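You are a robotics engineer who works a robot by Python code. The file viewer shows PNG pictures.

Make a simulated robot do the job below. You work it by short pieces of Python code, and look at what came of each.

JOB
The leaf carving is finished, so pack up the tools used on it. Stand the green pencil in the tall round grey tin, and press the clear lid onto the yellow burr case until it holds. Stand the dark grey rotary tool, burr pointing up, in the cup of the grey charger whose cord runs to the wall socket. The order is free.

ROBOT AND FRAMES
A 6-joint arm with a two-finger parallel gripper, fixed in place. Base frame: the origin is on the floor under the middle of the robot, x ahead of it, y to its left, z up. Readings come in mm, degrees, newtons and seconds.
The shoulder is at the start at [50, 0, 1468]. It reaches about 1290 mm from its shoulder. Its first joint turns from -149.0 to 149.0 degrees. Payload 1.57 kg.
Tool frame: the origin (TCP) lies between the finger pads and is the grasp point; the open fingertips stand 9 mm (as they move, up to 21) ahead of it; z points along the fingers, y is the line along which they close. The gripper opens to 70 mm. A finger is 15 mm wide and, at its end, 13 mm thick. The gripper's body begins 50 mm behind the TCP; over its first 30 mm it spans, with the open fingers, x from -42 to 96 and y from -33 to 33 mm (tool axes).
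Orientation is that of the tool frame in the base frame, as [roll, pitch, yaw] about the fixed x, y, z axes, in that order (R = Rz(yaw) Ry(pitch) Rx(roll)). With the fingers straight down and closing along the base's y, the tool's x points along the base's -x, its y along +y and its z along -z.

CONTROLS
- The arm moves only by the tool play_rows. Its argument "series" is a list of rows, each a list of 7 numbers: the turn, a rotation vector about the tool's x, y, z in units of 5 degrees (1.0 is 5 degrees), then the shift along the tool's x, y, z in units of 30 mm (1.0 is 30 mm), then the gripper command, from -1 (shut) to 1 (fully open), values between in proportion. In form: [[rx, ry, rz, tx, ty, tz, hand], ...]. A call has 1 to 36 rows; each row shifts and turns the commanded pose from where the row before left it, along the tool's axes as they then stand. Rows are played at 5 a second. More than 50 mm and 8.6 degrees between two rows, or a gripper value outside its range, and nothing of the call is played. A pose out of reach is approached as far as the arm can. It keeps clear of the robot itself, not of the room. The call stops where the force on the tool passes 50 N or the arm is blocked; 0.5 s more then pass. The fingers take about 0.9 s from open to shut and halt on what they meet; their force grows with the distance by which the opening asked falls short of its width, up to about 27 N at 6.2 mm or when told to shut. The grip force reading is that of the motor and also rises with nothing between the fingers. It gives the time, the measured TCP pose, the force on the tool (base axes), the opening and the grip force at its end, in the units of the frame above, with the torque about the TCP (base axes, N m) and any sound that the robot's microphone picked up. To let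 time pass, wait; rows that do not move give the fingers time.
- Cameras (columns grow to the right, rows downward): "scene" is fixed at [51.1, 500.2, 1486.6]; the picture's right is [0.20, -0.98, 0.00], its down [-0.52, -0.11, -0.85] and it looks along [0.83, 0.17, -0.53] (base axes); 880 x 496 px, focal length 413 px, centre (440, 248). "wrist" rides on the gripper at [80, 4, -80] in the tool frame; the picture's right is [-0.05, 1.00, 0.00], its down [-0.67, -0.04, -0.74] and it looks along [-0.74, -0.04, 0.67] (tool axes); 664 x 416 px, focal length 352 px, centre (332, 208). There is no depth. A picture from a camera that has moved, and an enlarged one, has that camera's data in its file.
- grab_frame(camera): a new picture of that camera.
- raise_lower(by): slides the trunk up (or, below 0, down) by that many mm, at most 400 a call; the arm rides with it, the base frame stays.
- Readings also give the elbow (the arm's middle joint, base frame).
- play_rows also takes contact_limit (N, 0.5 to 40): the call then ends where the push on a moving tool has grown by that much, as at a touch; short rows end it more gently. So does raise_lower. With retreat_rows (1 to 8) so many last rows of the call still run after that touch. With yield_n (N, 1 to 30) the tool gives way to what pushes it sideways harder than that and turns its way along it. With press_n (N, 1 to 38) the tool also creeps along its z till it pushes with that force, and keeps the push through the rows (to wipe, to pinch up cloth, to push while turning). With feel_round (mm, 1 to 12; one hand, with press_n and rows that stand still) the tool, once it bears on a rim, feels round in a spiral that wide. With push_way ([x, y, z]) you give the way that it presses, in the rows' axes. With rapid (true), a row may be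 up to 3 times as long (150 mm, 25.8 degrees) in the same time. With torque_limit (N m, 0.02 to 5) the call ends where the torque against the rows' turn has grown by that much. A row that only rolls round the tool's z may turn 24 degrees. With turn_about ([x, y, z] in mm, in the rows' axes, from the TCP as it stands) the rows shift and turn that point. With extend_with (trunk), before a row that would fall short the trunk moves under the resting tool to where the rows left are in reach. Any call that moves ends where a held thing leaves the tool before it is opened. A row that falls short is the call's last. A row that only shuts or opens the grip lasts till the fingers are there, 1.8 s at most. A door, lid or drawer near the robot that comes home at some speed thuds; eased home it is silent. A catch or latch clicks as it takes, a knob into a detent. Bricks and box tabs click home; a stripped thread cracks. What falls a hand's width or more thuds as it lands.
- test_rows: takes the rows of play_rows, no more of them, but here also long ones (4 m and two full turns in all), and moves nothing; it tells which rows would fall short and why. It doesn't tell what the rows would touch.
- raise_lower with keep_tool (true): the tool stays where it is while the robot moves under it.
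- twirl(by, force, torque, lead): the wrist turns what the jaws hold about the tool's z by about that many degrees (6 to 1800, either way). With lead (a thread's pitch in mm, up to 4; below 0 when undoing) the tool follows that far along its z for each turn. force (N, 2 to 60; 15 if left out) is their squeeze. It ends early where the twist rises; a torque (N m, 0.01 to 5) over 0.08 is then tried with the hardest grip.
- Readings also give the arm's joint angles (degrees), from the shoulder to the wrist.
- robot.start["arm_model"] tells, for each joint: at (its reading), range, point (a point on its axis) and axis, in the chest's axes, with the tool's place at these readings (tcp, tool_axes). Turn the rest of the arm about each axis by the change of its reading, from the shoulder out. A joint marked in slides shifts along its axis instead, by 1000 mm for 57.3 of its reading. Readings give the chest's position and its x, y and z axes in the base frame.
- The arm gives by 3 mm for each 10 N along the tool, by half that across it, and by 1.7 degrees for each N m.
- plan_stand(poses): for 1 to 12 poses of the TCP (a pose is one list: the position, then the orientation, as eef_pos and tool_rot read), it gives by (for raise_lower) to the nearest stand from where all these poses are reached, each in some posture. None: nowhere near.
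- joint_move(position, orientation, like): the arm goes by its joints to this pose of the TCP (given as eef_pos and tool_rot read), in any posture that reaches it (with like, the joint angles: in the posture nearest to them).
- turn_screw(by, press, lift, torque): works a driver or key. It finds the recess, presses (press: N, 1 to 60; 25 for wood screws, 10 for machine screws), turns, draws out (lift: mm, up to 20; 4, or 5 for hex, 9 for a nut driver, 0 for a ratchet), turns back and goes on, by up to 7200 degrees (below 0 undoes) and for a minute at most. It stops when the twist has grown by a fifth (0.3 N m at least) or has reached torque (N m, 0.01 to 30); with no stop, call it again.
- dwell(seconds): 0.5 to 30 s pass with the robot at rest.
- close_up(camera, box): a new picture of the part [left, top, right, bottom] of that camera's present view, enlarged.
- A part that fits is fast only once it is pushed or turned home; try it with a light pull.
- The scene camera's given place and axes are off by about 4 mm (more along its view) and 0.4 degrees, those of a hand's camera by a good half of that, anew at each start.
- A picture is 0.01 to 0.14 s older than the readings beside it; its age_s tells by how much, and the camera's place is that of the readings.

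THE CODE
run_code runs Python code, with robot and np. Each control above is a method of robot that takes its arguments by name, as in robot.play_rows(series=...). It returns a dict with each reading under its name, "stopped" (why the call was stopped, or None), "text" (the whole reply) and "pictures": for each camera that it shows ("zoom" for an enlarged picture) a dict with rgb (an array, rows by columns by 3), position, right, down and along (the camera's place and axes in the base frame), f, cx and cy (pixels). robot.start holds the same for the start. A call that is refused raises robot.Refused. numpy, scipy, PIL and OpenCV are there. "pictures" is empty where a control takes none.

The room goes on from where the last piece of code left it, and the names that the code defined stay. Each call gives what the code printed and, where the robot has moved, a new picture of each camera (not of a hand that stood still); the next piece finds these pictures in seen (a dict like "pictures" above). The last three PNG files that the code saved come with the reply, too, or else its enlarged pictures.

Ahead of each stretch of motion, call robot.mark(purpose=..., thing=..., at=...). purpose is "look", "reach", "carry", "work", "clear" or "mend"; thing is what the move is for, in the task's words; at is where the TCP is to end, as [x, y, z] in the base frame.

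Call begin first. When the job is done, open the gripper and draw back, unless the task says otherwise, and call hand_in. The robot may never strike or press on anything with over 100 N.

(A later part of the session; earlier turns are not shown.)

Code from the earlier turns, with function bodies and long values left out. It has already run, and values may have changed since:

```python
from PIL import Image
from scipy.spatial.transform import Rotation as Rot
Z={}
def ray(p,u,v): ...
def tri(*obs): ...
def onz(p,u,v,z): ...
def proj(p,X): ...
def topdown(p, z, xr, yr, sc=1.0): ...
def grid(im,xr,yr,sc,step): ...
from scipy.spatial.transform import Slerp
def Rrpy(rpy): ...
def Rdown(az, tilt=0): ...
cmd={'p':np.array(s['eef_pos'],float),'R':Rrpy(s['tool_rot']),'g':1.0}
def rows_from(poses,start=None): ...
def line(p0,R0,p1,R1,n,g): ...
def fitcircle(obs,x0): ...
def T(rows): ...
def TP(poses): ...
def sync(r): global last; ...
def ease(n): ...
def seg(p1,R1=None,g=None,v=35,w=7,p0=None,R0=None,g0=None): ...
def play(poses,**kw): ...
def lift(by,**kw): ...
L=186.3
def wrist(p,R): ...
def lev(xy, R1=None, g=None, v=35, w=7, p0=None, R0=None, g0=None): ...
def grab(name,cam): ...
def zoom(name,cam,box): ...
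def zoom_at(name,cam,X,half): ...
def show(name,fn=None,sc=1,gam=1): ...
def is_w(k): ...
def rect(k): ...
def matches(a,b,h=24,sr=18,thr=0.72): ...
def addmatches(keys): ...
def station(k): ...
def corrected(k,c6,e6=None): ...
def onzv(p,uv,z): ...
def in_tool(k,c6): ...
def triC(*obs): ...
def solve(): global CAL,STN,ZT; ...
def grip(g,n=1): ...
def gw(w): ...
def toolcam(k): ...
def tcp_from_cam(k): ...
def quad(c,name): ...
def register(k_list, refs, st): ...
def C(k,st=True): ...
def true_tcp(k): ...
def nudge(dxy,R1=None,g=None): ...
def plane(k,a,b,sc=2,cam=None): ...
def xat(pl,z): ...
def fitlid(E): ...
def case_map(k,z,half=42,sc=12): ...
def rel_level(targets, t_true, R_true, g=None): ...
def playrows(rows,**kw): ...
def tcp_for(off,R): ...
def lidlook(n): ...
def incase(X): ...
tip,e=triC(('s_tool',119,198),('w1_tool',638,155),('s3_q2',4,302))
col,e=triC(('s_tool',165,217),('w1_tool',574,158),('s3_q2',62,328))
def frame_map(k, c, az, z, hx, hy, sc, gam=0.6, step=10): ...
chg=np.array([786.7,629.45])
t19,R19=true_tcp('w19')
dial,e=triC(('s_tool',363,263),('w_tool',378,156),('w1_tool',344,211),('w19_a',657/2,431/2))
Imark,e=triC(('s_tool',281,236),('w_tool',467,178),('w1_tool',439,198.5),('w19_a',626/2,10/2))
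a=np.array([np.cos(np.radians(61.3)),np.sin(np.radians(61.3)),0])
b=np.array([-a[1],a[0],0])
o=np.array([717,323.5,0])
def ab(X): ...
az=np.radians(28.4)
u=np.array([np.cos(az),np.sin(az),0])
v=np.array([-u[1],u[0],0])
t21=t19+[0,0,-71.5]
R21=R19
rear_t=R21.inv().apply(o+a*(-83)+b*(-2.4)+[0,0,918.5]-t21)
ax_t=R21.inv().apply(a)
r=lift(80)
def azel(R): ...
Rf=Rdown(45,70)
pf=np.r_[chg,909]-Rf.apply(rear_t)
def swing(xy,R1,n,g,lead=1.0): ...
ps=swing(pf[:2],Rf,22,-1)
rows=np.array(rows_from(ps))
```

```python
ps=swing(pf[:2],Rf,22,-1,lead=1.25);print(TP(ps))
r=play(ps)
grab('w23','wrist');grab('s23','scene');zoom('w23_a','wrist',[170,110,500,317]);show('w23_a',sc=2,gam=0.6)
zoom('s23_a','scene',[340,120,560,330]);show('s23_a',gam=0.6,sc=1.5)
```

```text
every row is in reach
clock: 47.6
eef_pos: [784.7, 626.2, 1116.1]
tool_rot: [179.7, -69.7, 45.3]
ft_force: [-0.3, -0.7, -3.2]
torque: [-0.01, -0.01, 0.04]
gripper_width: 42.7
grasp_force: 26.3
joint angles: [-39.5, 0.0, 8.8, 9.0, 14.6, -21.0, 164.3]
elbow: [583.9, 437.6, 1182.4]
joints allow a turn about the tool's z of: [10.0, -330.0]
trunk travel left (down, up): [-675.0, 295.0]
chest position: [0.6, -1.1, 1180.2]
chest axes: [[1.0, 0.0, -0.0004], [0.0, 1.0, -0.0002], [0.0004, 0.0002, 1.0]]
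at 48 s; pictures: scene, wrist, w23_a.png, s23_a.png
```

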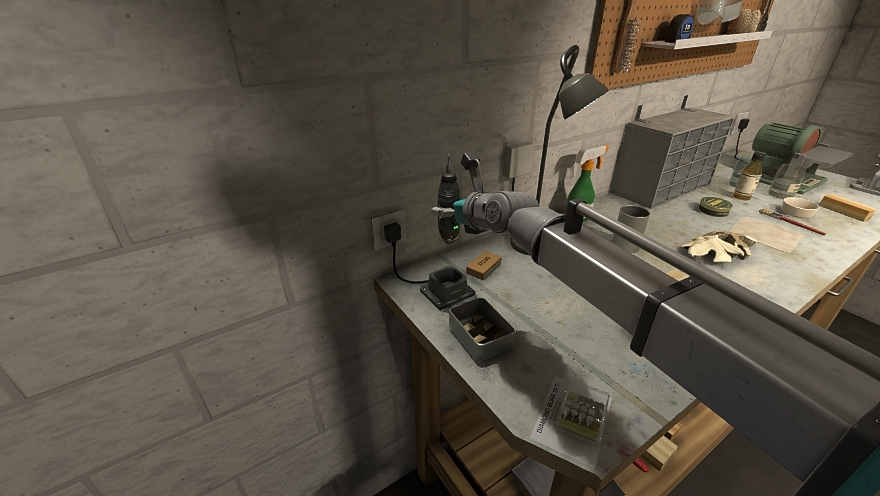

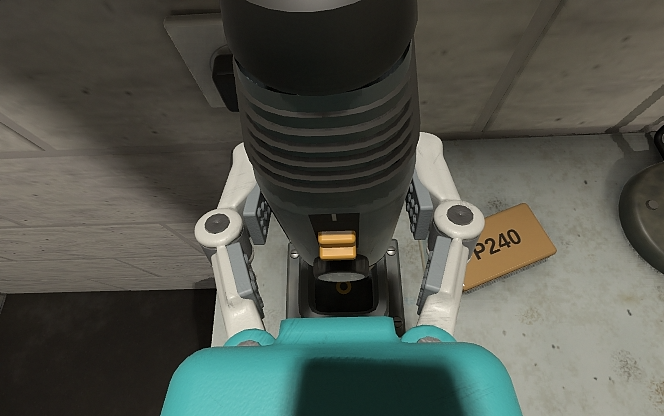

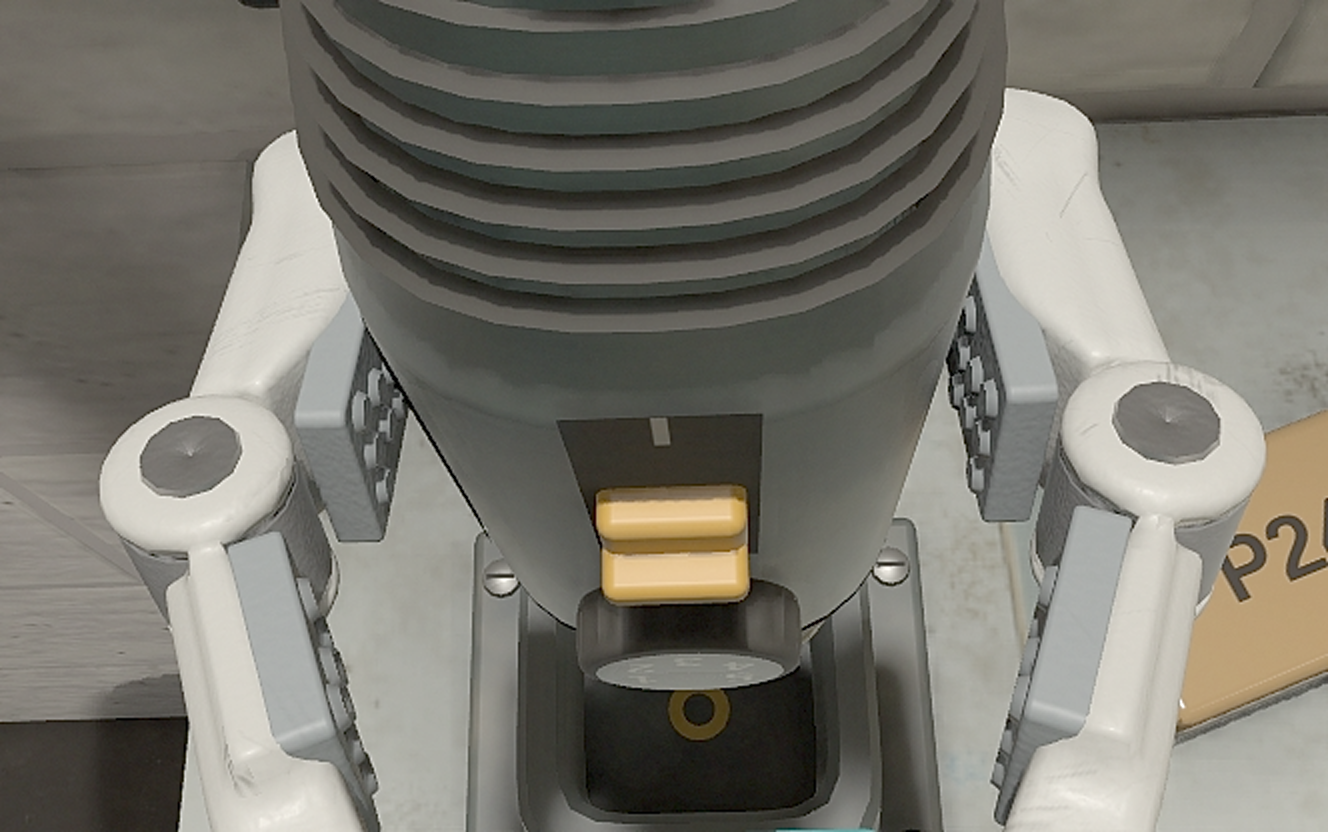

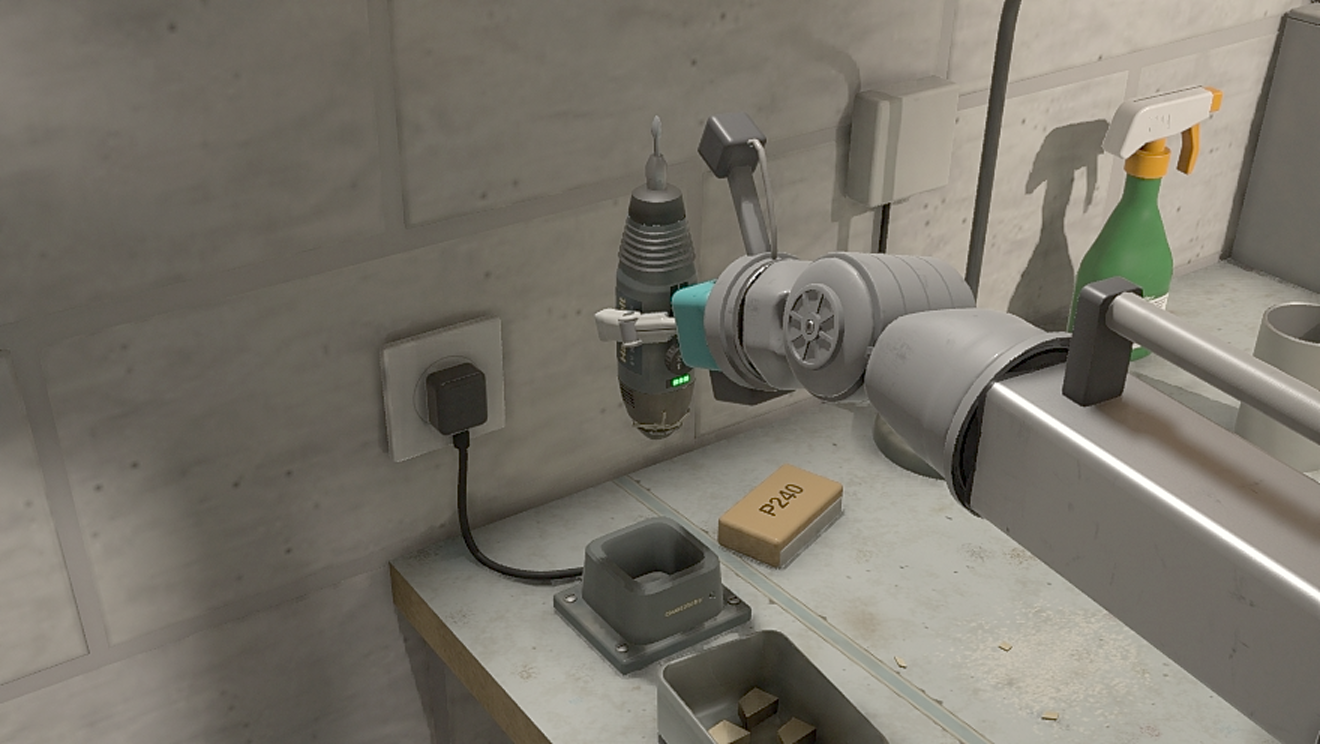

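```python
cw=C('w23_a')
print('ring',onz(cw,699/2,711/2,909.5),'s2',onz(cw,503/2,578/2,909.8),'s4',onz(cw,890/2,566/2,909.8),'expected s2 777.4,681.0; s4 838.3,620.2')
t23,R23=true_tcp('w23');print(t23,azel(R23),'rear',t23+R23.apply(rear_t),'axis',R23.apply(ax_t)*100)
print('tip px pred',proj(C('s23_a'),t23+R23.apply(rear_t+ax_t*197.3))*1.5,'obs 657,114;  rear',proj(C('s23_a'),t23+R23.apply(rear_t))*1.5)
print('inner walls',[ (Rot.from_euler('z',-45,degrees=True).apply(onz(cw,u/2,v/2,z)-np.r_[chg,0])) for u,v,z in [(585,740,909.5),(815,740,909.5),(556,740,947),(835,740,947),(700,821,947),(700,812,942)]])
print('tray',triC(('s_chg',527,259),('w_chg',133,158),('w1_chg',140,277)),triC(('s_chg',423,297),('w_chg',257,68)))
q=toolcam('w23_a')
for p1,p2 in (((365,335),(487,535)),((950,345),(890,530))):
    oo,n=plane('w23_a',p1,p2);print(n@ax_t,(oo-(rear_t+ax_t*70))@n)
```

```text
ring [785.7 630.9 909.5] s2 [776.9 682.6 909.8] s4 [837.6 621.9 909.8] expected s2 777.4,681.0; s4 838.3,620.2
[ 785.   627.4 1115.5] (np.float64(44.99042337785789), np.float64(69.7015047799045)) rear [ 787.6  629.9 1031.4] axis [  0.5   0.5 100. ]
tip px pred [655.5 115.8] obs 657,114;  rear [653.3 436.5]
inner walls [array([ -5.2,  26.2, 909.5]), array([ -6.4, -22.6, 909.5]), array([-10.3,  28.1, 947. ]), array([-11.7, -23.8, 947. ]), array([-25.5,   1.6, 947. ]), array([-23.5,   1.6, 942. ])]
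tray (array([733.5, 545.9, 937. ]), array([2.5, 0.3, 2.3])) (array([685.2, 606. , 937.9]), array([0.7, 0.7]))
-0.011288806148055212 22.709571612816895
-0.01048933134404918 -22.406848438057775
at 48 s; pictures: none, as the robot has not moved
```

```python
r=nudge([-1.8,1.3])
r=lift(-92)
print(tcp_from_cam(grab('w24','wrist') and 'w24')[0])
zoom('w24_a','wrist',[170,110,500,317]);show('w24_a',sc=2,gam=0.6)
zoom('s24_a','scene',[370,190,560,350]);show('s24_a',gam=0.6,sc=1.5)
```

```text
clock: 48.1
eef_pos: [783.0, 627.2, 1116.2]
tool_rot: [179.7, -69.8, 45.3]
ft_force: [0.4, -0.8, -2.8]
torque: [0.0, 0.0, 0.03]
gripper_width: 42.7
grasp_force: 25.6
joint angles: [-39.6, 0.0, 8.8, 9.0, 14.3, -20.8, 164.6]
elbow: [583.2, 440.8, 1181.0]
joints allow a turn about the tool's z of: [10.0, -330.0]
trunk travel left (down, up): [-675.0, 295.0]
chest position: [0.6, -1.0, 1180.2]
chest axes: [[1.0, 0.0, -0.0003], [0.0, 1.0, -0.0002], [0.0003, 0.0002, 1.0]]
clock: 49.5
eef_pos: [784.3, 626.7, 1022.9]
tool_rot: [179.4, -70.1, 45.6]
ft_force: [0.3, -0.2, -3.4]
torque: [0.05, 0.03, -0.02]
gripper_width: 42.7
grasp_force: 25.7
joint angles: [-39.6, 0.0, 8.8, 9.0, 14.5, -20.6, 164.4]
elbow: [582.6, 442.9, 1091.0]
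trunk travel left (down, up): [-583.0, 387.0]
chest position: [0.6, 0.6, 1086.7]
chest axes: [[1.0, 0.0, -0.0005], [0.0, 1.0, -0.0004], [0.0005, 0.0004, 1.0]]
[ 783.1  627.6 1022.7]
at 50 s; pictures: scene, wrist, w24_a.png, s24_a.png
```

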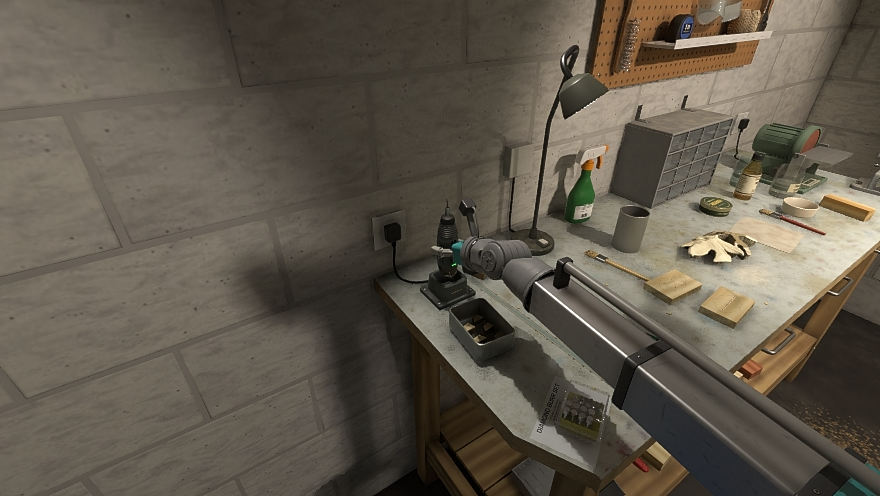

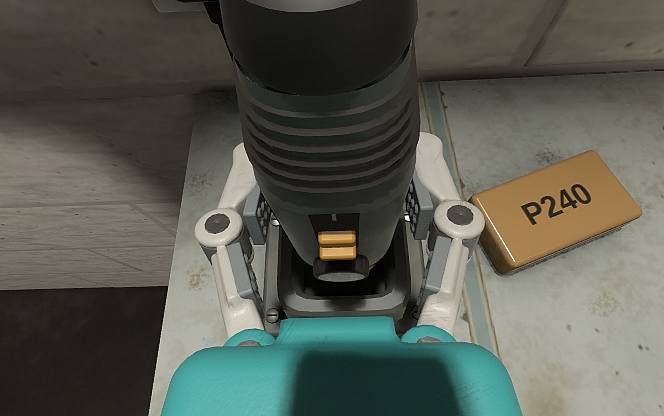

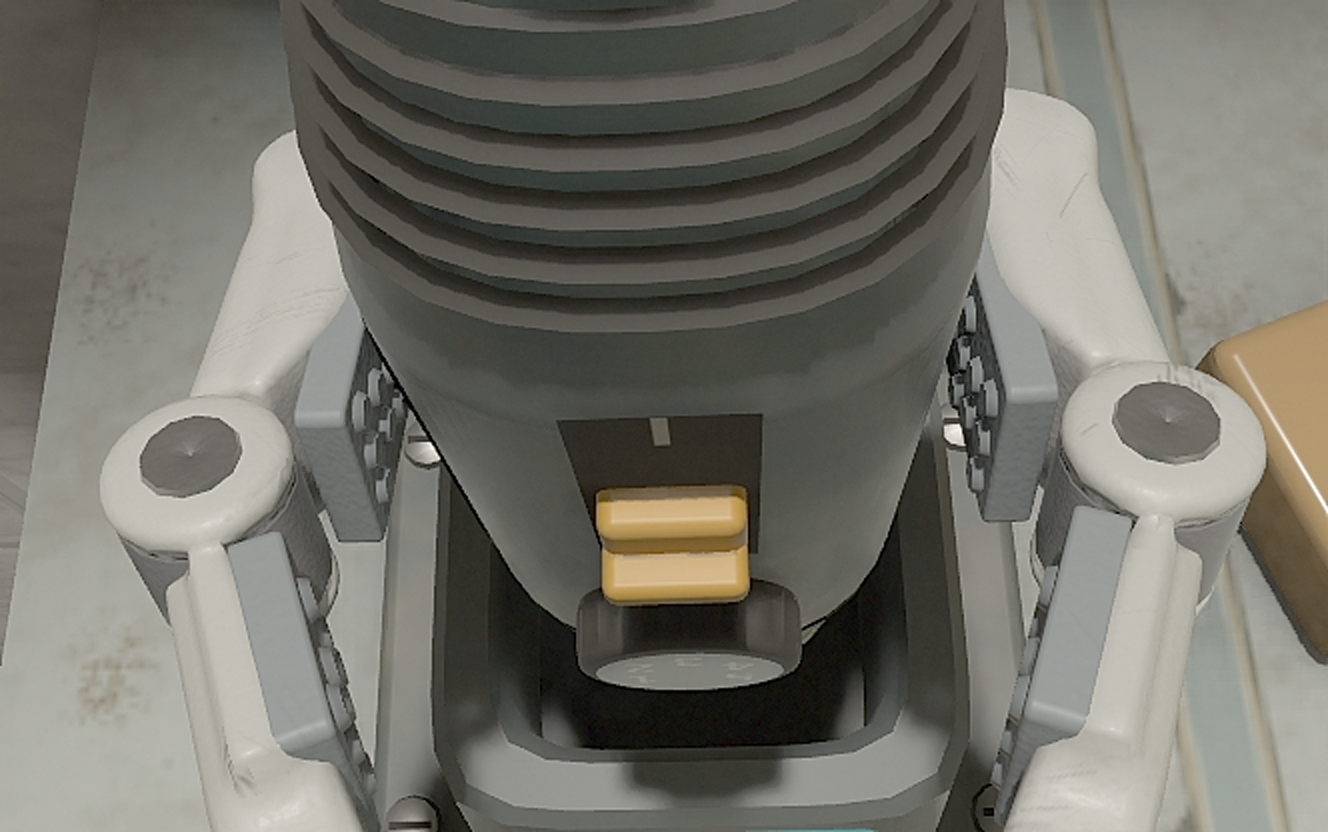

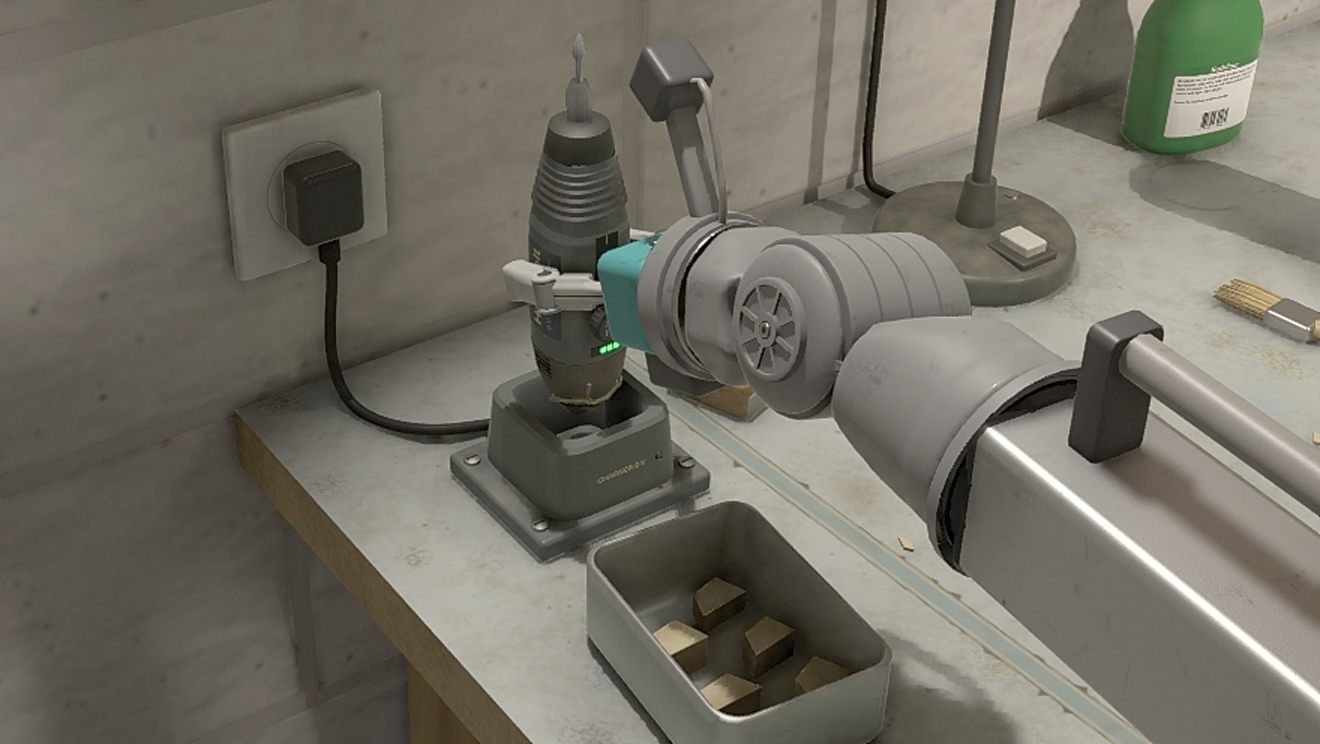

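```python
cw=C('w24_a');t24,R24=true_tcp('w24');cen=t24+R24.apply(rear_t+ax_t*35)
print([ (Rot.from_euler('z',-45,degrees=True).apply(onz(cw,u/2,v/2,z)-cen))[:2] for u,v,z in [(493,680,947),(907,660,947),(700,758,947)]])
r=lift(-33,contact_limit=4)
grab('w25','wrist');print(tcp_from_cam('w25')[0])
zoom('w25_a','wrist',[170,110,500,317]);show('w25_a',sc=2,gam=0.6)
zoom('s25_a','scene',[370,190,560,350]);show('s25_a',gam=0.6,sc=1.5)
```

```text
[array([-17.1,  25.5]), array([-16. , -25.9]), array([-27.2,   0. ])]
clock: 52.2
eef_pos: [782.1, 627.8, 994.3]
tool_rot: [179.4, -70.0, 45.6]
ft_force: [-0.3, -0.4, -3.0]
torque: [-0.01, 0.05, 0.02]
gripper_width: 42.7
grasp_force: 26.0
joint angles: [-39.6, 0.0, 8.8, 9.0, 14.3, -20.7, 164.5]
elbow: [581.4, 439.5, 1055.2]
trunk travel left (down, up): [-552.0, 418.0]
chest position: [0.4, 0.7, 1057.8]
chest axes: [[1.0, 0.0, -0.0002], [0.0, 1.0, -0.0001], [0.0002, 0.0001, 1.0]]
stopped: the force on the tool changed by as much as was asked; the commanded pose is now the measured one
[782.8 628.4 993.4]
at 52 s; pictures: scene, wrist, w25_a.png, s25_a.png
```

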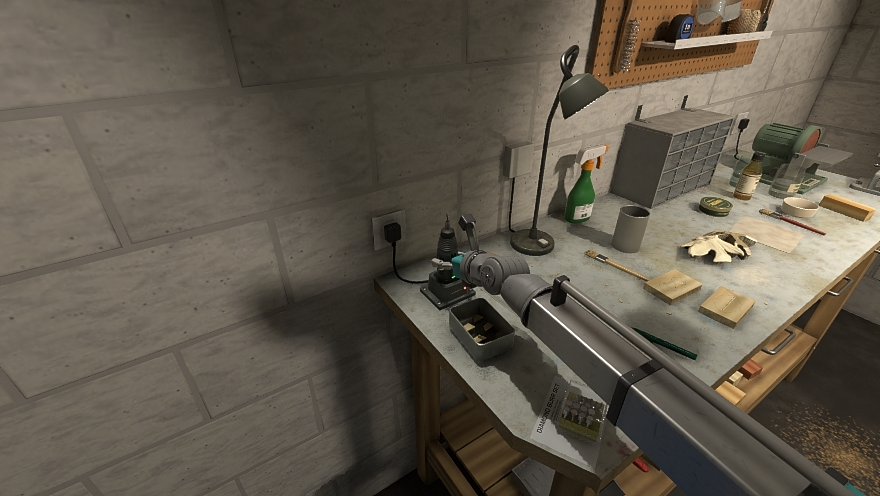

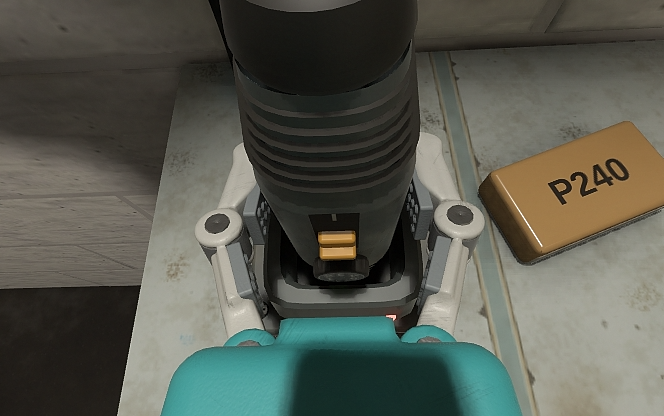

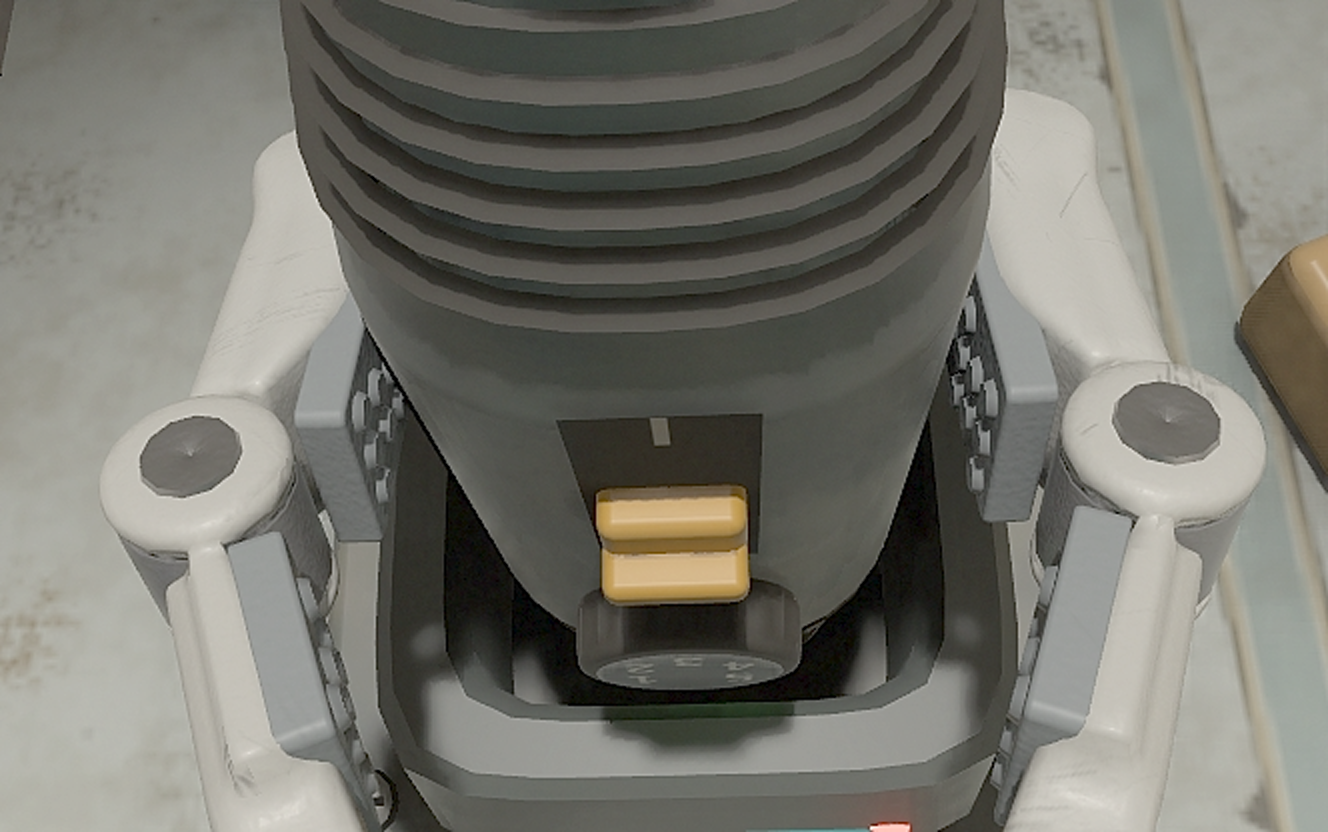

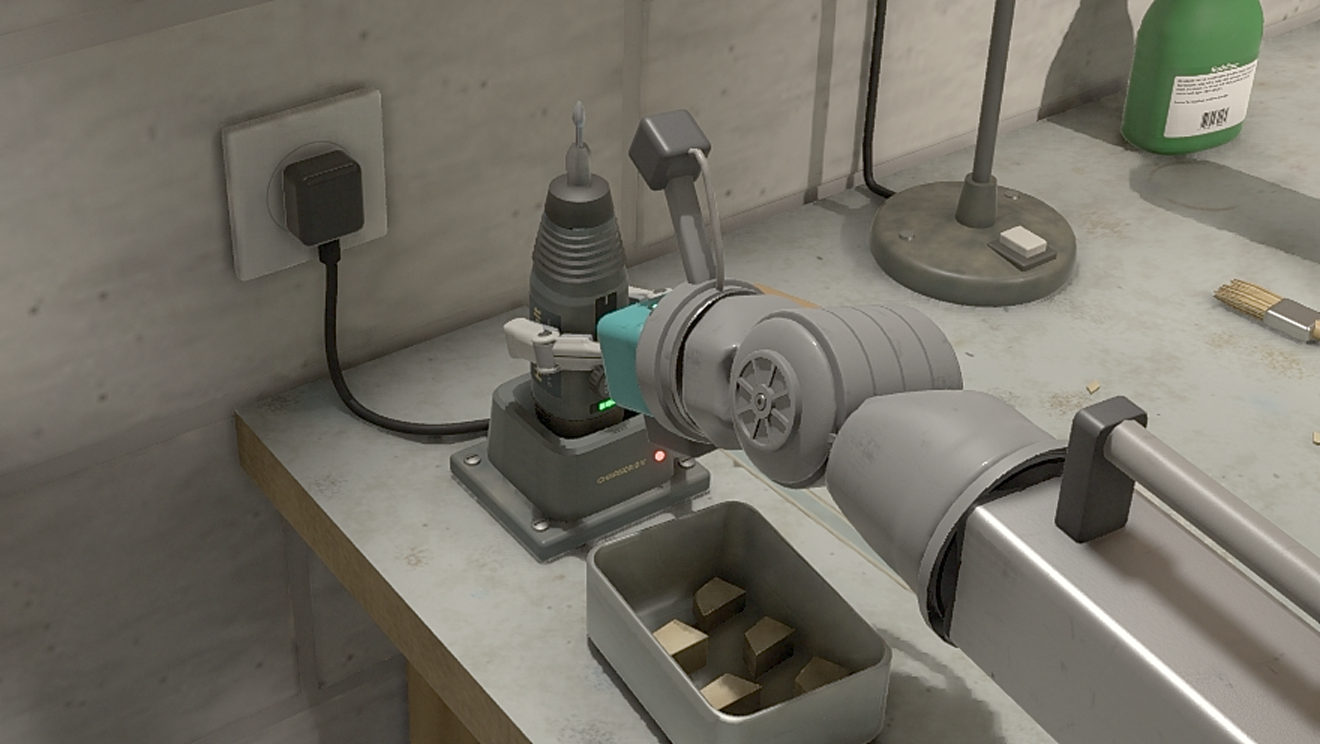

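```python
back=cmd['p'][:2]-70*np.array([np.cos(np.pi/4),np.sin(np.pi/4)])
robot.mark(purpose='clear',thing='dark grey rotary tool',at=[float(back[0]),float(back[1]),994])
p0,R0=cmd['p'],cmd['R']
ps=[(p0,R0,gw(48)),(p0,R0,gw(60)),(p0,R0,1),(p0,R0,1)]+lev(back,g=1,g0=1,v=22)
r=play(ps)
obs=[(C('s_tin'),u,v) for u,v in [(348,120),(405,95),(534,148),(478,174),(405,163),(490,111)]]+[(C('w1_tin'),u,v) for u,v in [(319,372),(418,364),(368,345),(370,391)]]+[(C('w3'),u,v) for u,v in [(546,371),(659,359),(603,349),(600,383)]]
with np.printoptions(precision=2): print(fitcircle(obs,[1072,202,1005,36]))
print([onz(C('s_tin'),*uv,ZT) for uv in [(294,340),(470,370),(380,389)]])
cw=C('w19_a')
for n,uv,z in [('tip',(1102,277),900.8),('cone top L',(1043,379),904.7),('cone top R',(1121,372),904.7),('cone side L',(1029,362),901),('end top L',(940,730),904.7),('end top R',(990,729),904.7)]: print(n,onz(cw,uv[0]/2,uv[1]/2,z))
print(triC(('w19_a',1043/2,379/2),('w1_tool',501/2,506/2)),triC(('w19_a',1121/2,372/2),('w1_tool',507/2,534/2)),triC(('w19_a',990/2,729/2),('w1_tool',63/2,561/2)))
zoom('s26_a','scene',[390,200,530,320]);show('s26_a',gam=0.6)
zoom('s26_lamp','scene',[490,30,720,270]);show('s26_lamp',gam=0.7)
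```

```text
clock: 55.6
eef_pos: [732.3, 578.4, 993.5]
tool_rot: [178.6, -70.2, 46.4]
ft_force: [0.4, 0.7, 0.4]
torque: [0.04, 0.0, 0.02]
gripper_width: 70.1
grasp_force: 0.0
joint angles: [-39.2, 0.0, 6.8, 7.0, 15.5, -20.5, 163.0]
elbow: [531.0, 393.1, 1059.5]
joints allow a turn about the tool's z of: [10.0, -330.0]
trunk travel left (down, up): [-552.0, 418.0]
chest position: [-0.6, 0.1, 1056.3]
chest axes: [[1.0, 0.0, 0.0], [0.0, 1.0, -0.0001], [0.0, 0.0001, 1.0]]
(array([1082.12,  193.99, 1003.4 ,   36.61]), array([-0.61,  0.31, -0.89, -1.02, -0.67,  0.01, -1.3 , -1.01, -0.64,
       -1.01, -0.33, -1.61,  5.26,  3.51]))
[array([1085.9,  229.1,  896.7]), array([1074.7,  158.2,  896.7]), array([1050.9,  199.1,  896.7])]
tip [745.8 251.2 900.8]
cone top L [733.9 240.3 904.7]
cone top R [743.8 235.7 904.7]
cone side L [732.4 240.4 901. ]
end top L [680.3 140.9 904.7]
end top R [689.6 135.3 904.7]
(array([733.9, 238.5, 903.8]), array([0.5, 0.5])) (array([743.5, 233.8, 903.1]), array([0.1, 0.1])) (array([688.5, 132. , 902.8]), array([0.2, 0.2]))
at 56 s; pictures: scene, wrist, s26_a.png, s26_lamp.png
```

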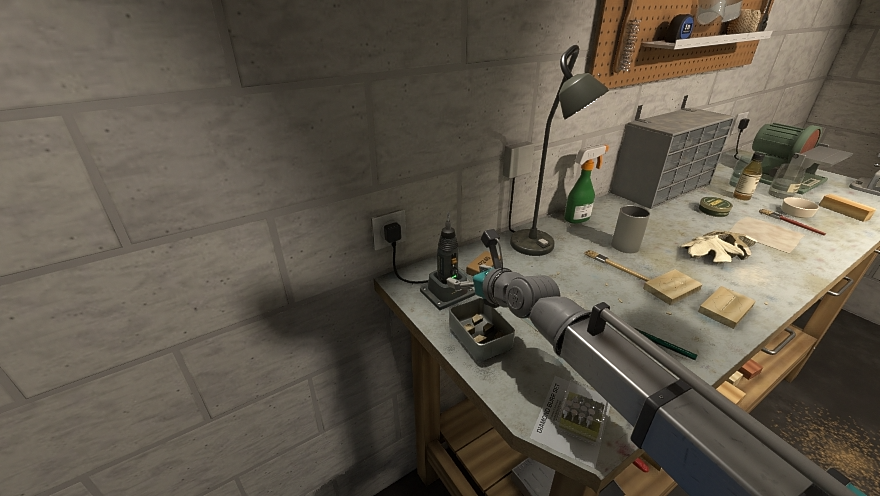

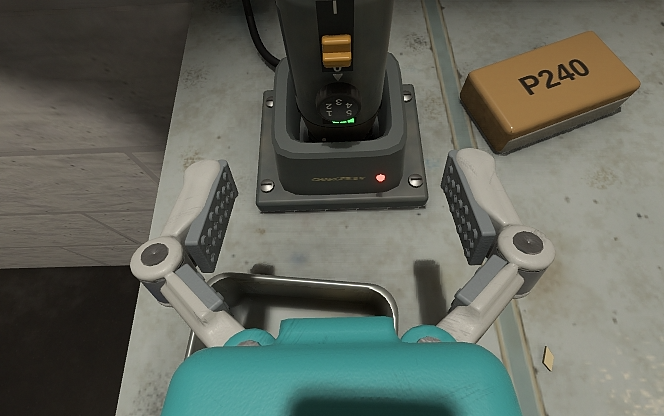

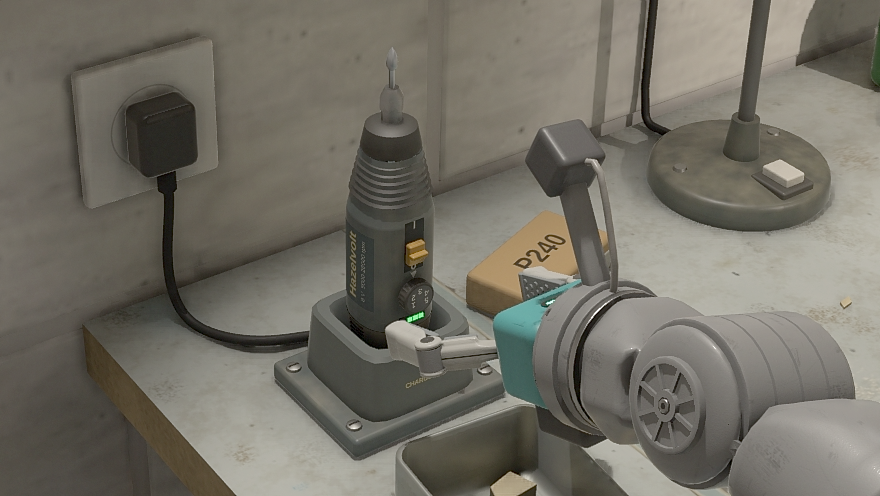

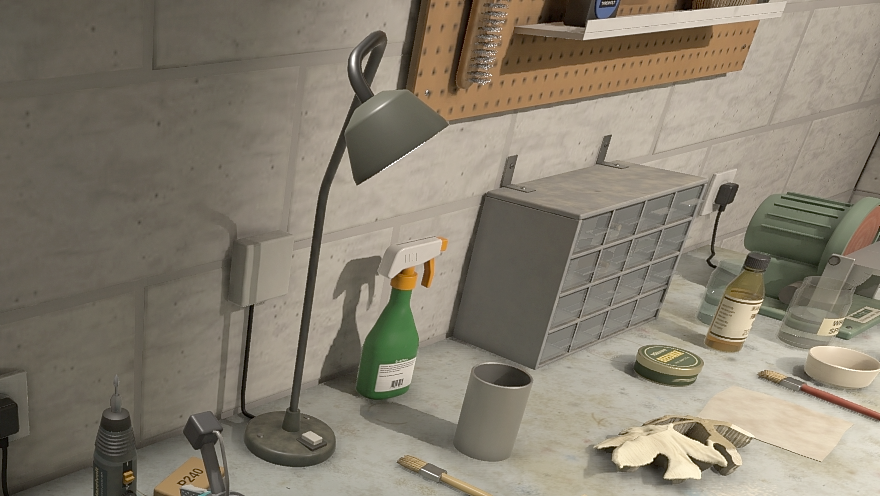

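```python
sh=onz(C('w1_tool'),616,132,ZT);d=tip-sh;d/=np.linalg.norm(d)
oo,dd=ray(C('s26_lamp'),398,145)
tt=np.linalg.lstsq(np.c_[d,-dd],oo-sh,rcond=None)[0];print(sh+d*tt[0],oo+dd*tt[1])
base=onz(C('s26_lamp'),291,436,915);print('base',base)
n=np.array([1,-1,0])/2**.5
for uv in [(358,185),(449,126),(398,145),(375,35)]:
    oo,dd=ray(C('s26_lamp'),*uv);print(oo+dd*((base-oo)@n)/(dd@n), oo+dd*tt[1])
print('leaf',onz(C('s26_lamp'),600,452,915),onz(C('s26_lamp'),660,422,940))
pa=np.array([np.cos(np.radians(61.6)),np.sin(np.radians(61.6)),0]);pend=np.array([683.7,134.4,ZT+3.4])
TH=15
Rq=Rdown(61.6,-TH)
corner=Rq.apply([6.5,0,21]);pq=pend+pa*113-corner;pq[2]=ZT+1.0-corner[2];print('pick tcp',pq,'wrist',wrist(pq,Rq))
```

```text
[ 797.1  519.1 1304. ] [ 788.3  404.8 1332.9]
base [1033.1  441.7  915. ]
[1001.9  410.5 1246.8] [ 784.   431.  1301.2]
[ 934.8  343.4 1321.7] [ 786.1  369.7 1349. ]
[ 972.4  381.  1295.1] [ 788.3  404.8 1332.9]
[1007.6  416.3 1389.7] [ 803.2  434.2 1410. ]
leaf [1069.5   58.9  915. ] [1118.   -18.3  940. ]
pick tcp [737.  233.1 919.7] wrist [ 760.   275.5 1099.6]
at 56 s; pictures: none, as the robot has not moved
```

```python
robot.mark(purpose='reach',thing='green pencil',at=[736,232.5,921])
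r=lift(84)
ps=swing(pq[:2]-[1.5,0.2],Rq,19,gw(30))
rows=np.array(rows_from(ps));print(np.linalg.norm(rows[:,:3],axis=1).max()*5,np.linalg.norm(rows[:,3:6],axis=1).max()*30)
print(np.array([p for p,R,g in ps[::2]]))
tt=TP(ps);print(tt)
if tt.startswith('every'):
    r=play(ps)
    grab('w27','wrist');zoom('w27_a','wrist',[170,0,500,207]);show('w27_a',sc=2,gam=0.7)
    zoom('s27_a','scene',[560,230,740,370]);show('s27_a',gam=0.7)
```

```text
clock: 57.1
eef_pos: [734.5, 578.6, 1075.5]
tool_rot: [179.4, -70.2, 45.7]
ft_force: [-0.2, -0.5, 0.5]
torque: [-0.02, -0.01, -0.01]
gripper_width: 70.1
grasp_force: 0.0
joint angles: [-39.1, 0.0, 6.8, 7.0, 15.8, -20.6, 162.9]
elbow: [530.7, 389.6, 1140.8]
trunk travel left (down, up): [-636.0, 334.0]
chest position: [0.6, 0.9, 1141.0]
chest axes: [[1.0, 0.0, -0.0001], [0.0, 1.0, -0.0001], [0.0001, 0.0001, 1.0]]
6.818603142672868 30.38211871835266
[[ 735.   576.8 1073.4]
 [ 738.2  562.7 1058.5]
 [ 742.2  535.1 1033.6]
 [ 744.6  494.4 1004.9]
 [ 744.2  442.6  979.1]
 [ 741.7  384.7  961.2]
 [ 738.7  327.5  953.2]
 [ 736.5  278.7  953.2]
 [ 735.7  245.2  956.6]
 [ 735.5  232.9  958.7]]
every row is in reach
clock: 61.4
eef_pos: [733.4, 233.2, 960.1]
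tool_rot: [179.8, 14.9, 61.3]
ft_force: [-0.3, -0.8, -0.3]
torque: [-0.01, 0.0, 0.01]
gripper_width: 31.8
grasp_force: 0.1
joint angles: [-21.3, 0.0, 7.9, 8.0, -9.8, -101.2, 139.0]
elbow: [657.1, 238.6, 1142.7]
joints allow a turn about the tool's z of: [30.0, -310.0]
trunk travel left (down, up): [-636.0, 334.0]
chest position: [-0.1, 0.3, 1141.1]
chest axes: [[1.0, 0.0, -0.0001], [0.0, 1.0, 0.0], [0.0001, 0.0, 1.0]]
at 61 s; pictures: scene, wrist, w27_a.png, s27_a.png
```

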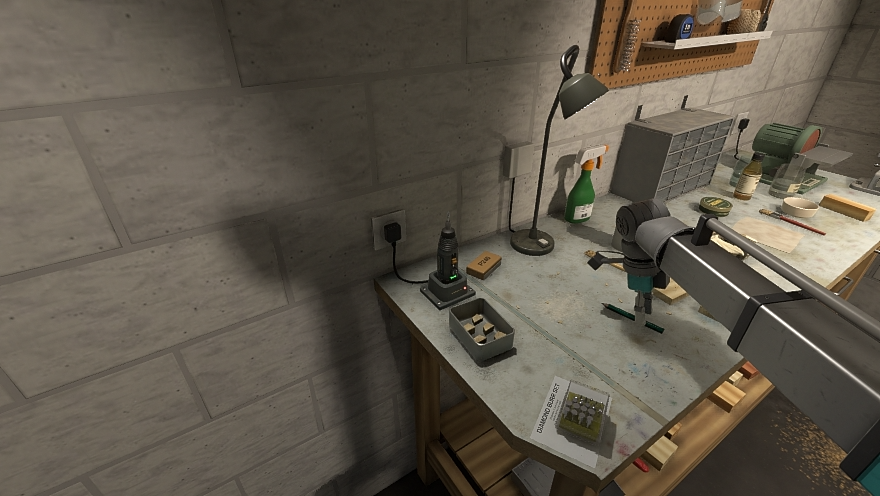

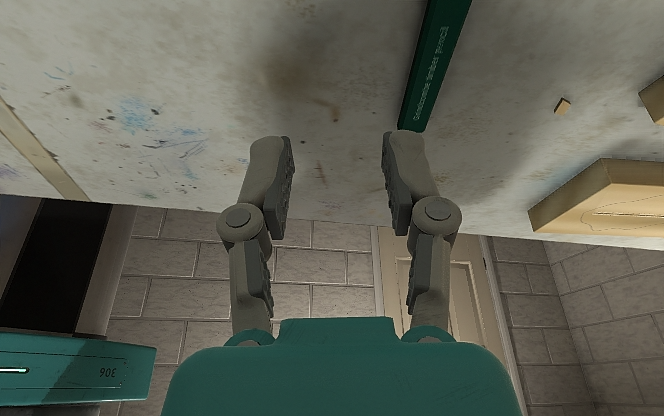

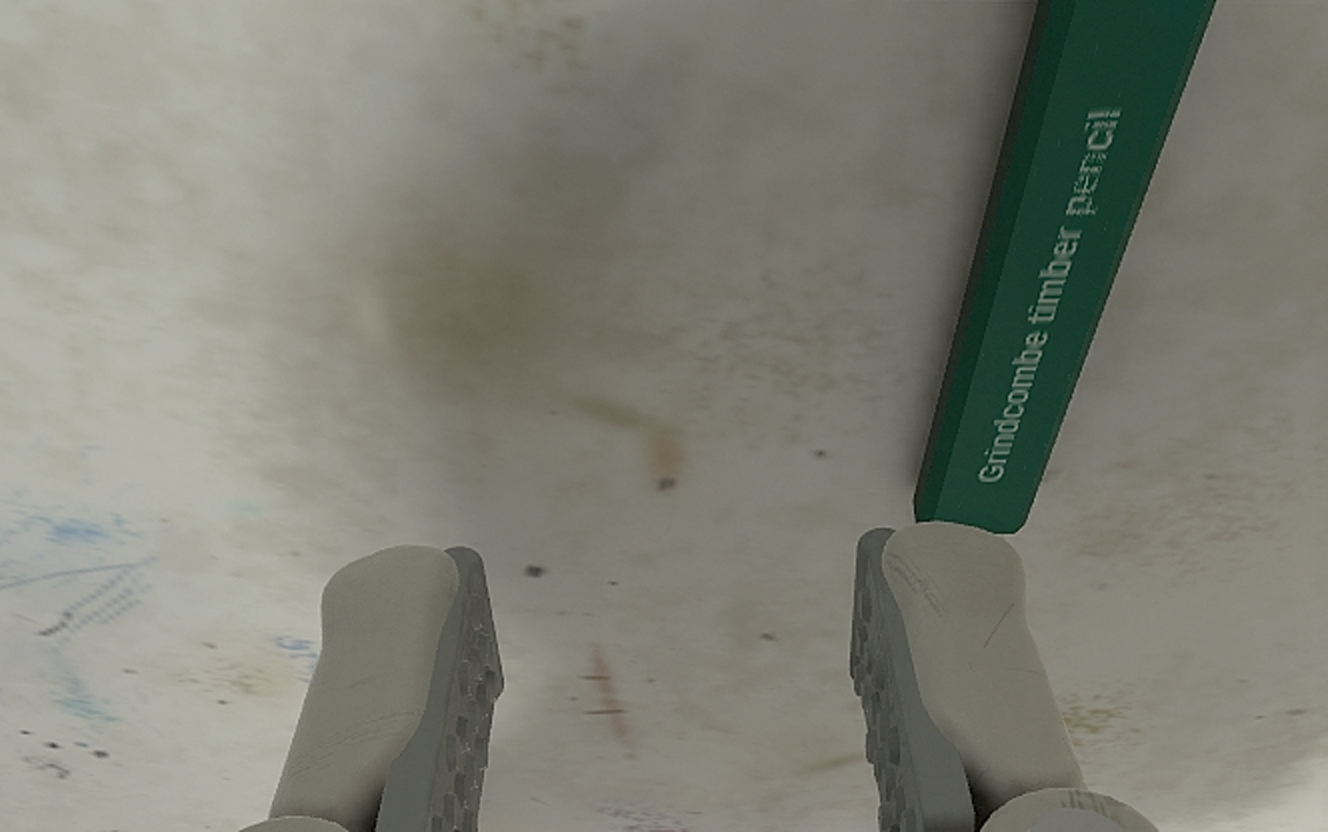

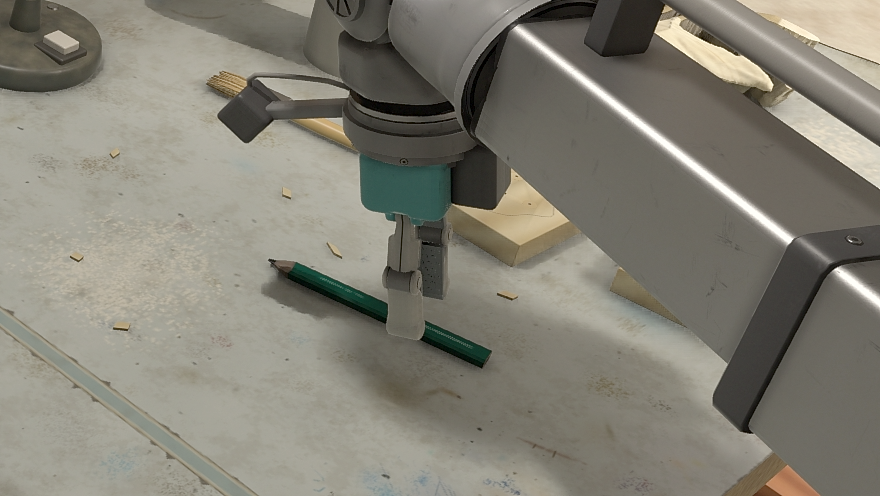

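```python
zoom('s27_b','scene',[590,290,680,345]);show('s27_b',gam=0.7,sc=1.5)
grab('s27','scene')
register(['w27','w27_a'],['s_case','s_tool','s3_q1','s3_q3','w1_tool','w_tool','w19'],'w27')
t27,R27=true_tcp('w27');print(t27,azel(R27))
d=np.abs(Z['s27']['rgb'].astype(int)-Z['s1']['rgb'].astype(int)).max(2)
Image.fromarray(np.clip(d*3,0,255).astype(np.uint8)).save('diff.png')
cs=C('s27_a');print('tip',onz(cs,268,260,900),'end',onz(cs,488,358,900))
cw=C('w27_a')
for uv,z in [((1074,0),903.3),((1207,0),903.3),((936,515),903.3),((1018,531),903.3),((1047,0),901),((917,510),901),((1216,0),902),((1026,524),902)]: print(uv,onz(cw,uv[0]/2,uv[1]/2,z))
q=toolcam('w27_a')
for n_,(pa_,pb_) in {'near':((478,552),(860,534)),'far':((504,690),(850,672))}.items():
    oo,da=ray(q,pa_[0]/2,pa_[1]/2);_,db=ray(q,pb_[0]/2,pb_[1]/2)
    t=np.linalg.lstsq(np.c_[-da,db],[0,31.8,0],rcond=None)[0];print(n_,oo+da*t[0],oo+db*t[1])
```

```text
w27 [ 2.84 -0.29 -2.04 -0.01  0.02  0.02] 80 0.08975405379719475
[735.9 233.8 959.4] (np.float64(61.36290562211228), np.float64(-14.893008490256571))
tip [815.4 289.5 900. ] end [748.7 177.4 900. ]
(1074, 0) [777.1 237.4 903.3]
(1207, 0) [786.2 231.7 903.3]
(936, 515) [744.2 183.8 903.3]
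(1018, 531) [751.5 175.5 903.3]
(1047, 0) [775.1 237.  901. ]
(917, 510) [741.8 183.2 901. ]
(1216, 0) [786.9 230.3 902. ]
(1026, 524) [752.4 174.6 902. ]
near [  6.9 -15.8  19. ] [ 6.9 16.  19.1]
far [ -9.1 -15.8  19.6] [-8.9 16.  19.8]
at 61 s; pictures: s27_b.png, diff.png
```

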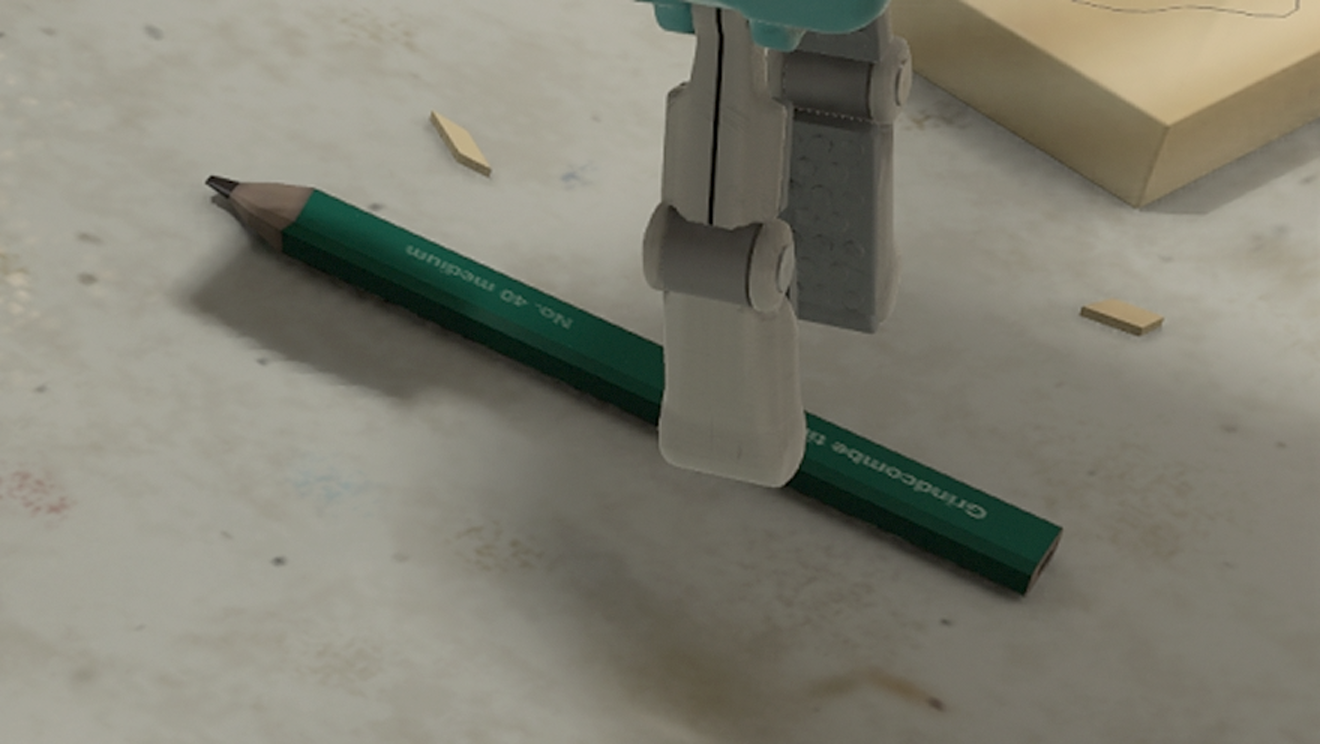

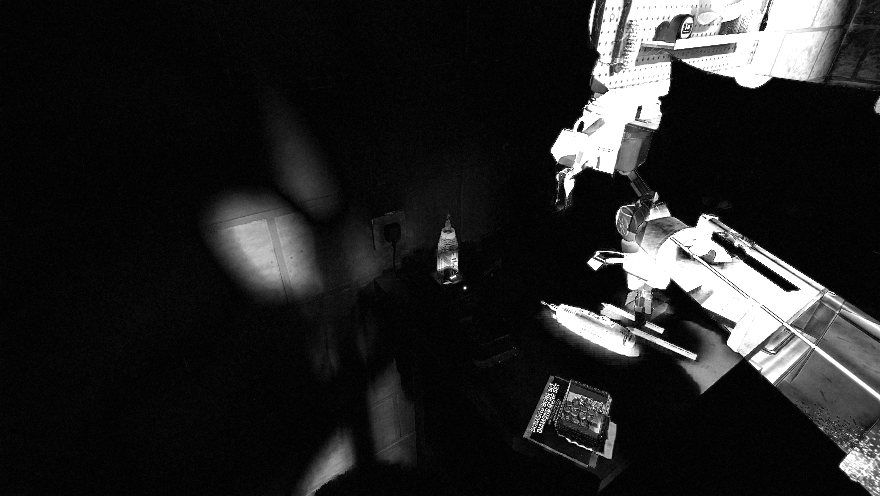

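```python
cs=C('s27_b')
cb=(onz(cs,317/1.5,188/1.5,903.3)+onz(cs,296/1.5,221/1.5,903.3))/2;ce=(onz(cs,1062/1.5,528/1.5,903.3)+onz(cs,1040/1.5,561/1.5,903.3))/2
print(cb,ce,np.linalg.norm(cb-ce),np.degrees(np.arctan2(*(cb-ce)[[1,0]])))
print('paper corners now',onz(C('s19_case'),224,6,ZT),onz(C('s19_case'),56,416,ZT),'before',onz(C('s_case'),319,146,ZT),onz(C('s_case'),205,400,ZT))
AZ=58.6;pa=np.array([np.cos(np.radians(AZ)),np.sin(np.radians(AZ)),0])
Rq=Rdown(AZ,-TH);corner=Rq.apply([6.5,0,21]);pq=cb-pa*2-corner;pq[2]=ZT+1.0-corner[2];print('pick tcp',pq)
robot.mark(purpose='reach',thing='green pencil',at=[float(v) for v in pq])
ps=lev(pq[:2],Rq,g=gw(26),p0=t27,R0=R27,v=25)
r=playrows(rows_from(ps,{'p':t27,'R':R27}))
grab('w28','wrist');zoom('w28_a','wrist',[170,0,500,207]);show('w28_a',sc=2,gam=0.7)
zoom('s28_a','scene',[560,230,740,370]);show('s28_a',gam=0.7)
register(['w28','w28_a'],['s_tool','s3_q2','s3_q3','w1_tool','w_tool','w19','w27','s27_a'],'w28')
t28,R28=true_tcp('w28');print(t28,azel(R28))
```

```text
[808.1 275.6 903.3] [747.3 177.9 903.3] 115.03670356737805 58.11458739047682
paper corners now [590.5 396.2 896.7] [457.9 439.3 896.7] before [590.3 404.3 896.7] [457.8 449.7 896.7]
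pick tcp [806.6 273.2 919.7]
clock: 63.1
eef_pos: [804.4, 272.0, 962.6]
tool_rot: [-179.9, 15.1, 58.9]
ft_force: [-0.2, -0.4, 0.2]
torque: [0.01, -0.01, -0.02]
gripper_width: 26.9
grasp_force: 0.1
joint angles: [-21.9, 0.0, 10.2, 10.4, -9.1, -102.1, 142.1]
elbow: [739.0, 274.6, 1140.9]
joints allow a turn about the tool's z of: [30.0, -310.0]
trunk travel left (down, up): [-636.0, 334.0]
chest position: [-0.1, 0.3, 1141.2]
chest axes: [[1.0, 0.0, -0.0001], [0.0, 1.0, 0.0], [0.0001, 0.0, 1.0]]
w28 [ 3.28 -0.13 -1.19 -0.02  0.03 -0.11] 84 0.1109880269631289
[807.3 272.9 959.8] (np.float64(58.79752570901849), np.float64(-15.176638343302507))
at 63 s; pictures: scene, wrist, w28_a.png, s28_a.png
```

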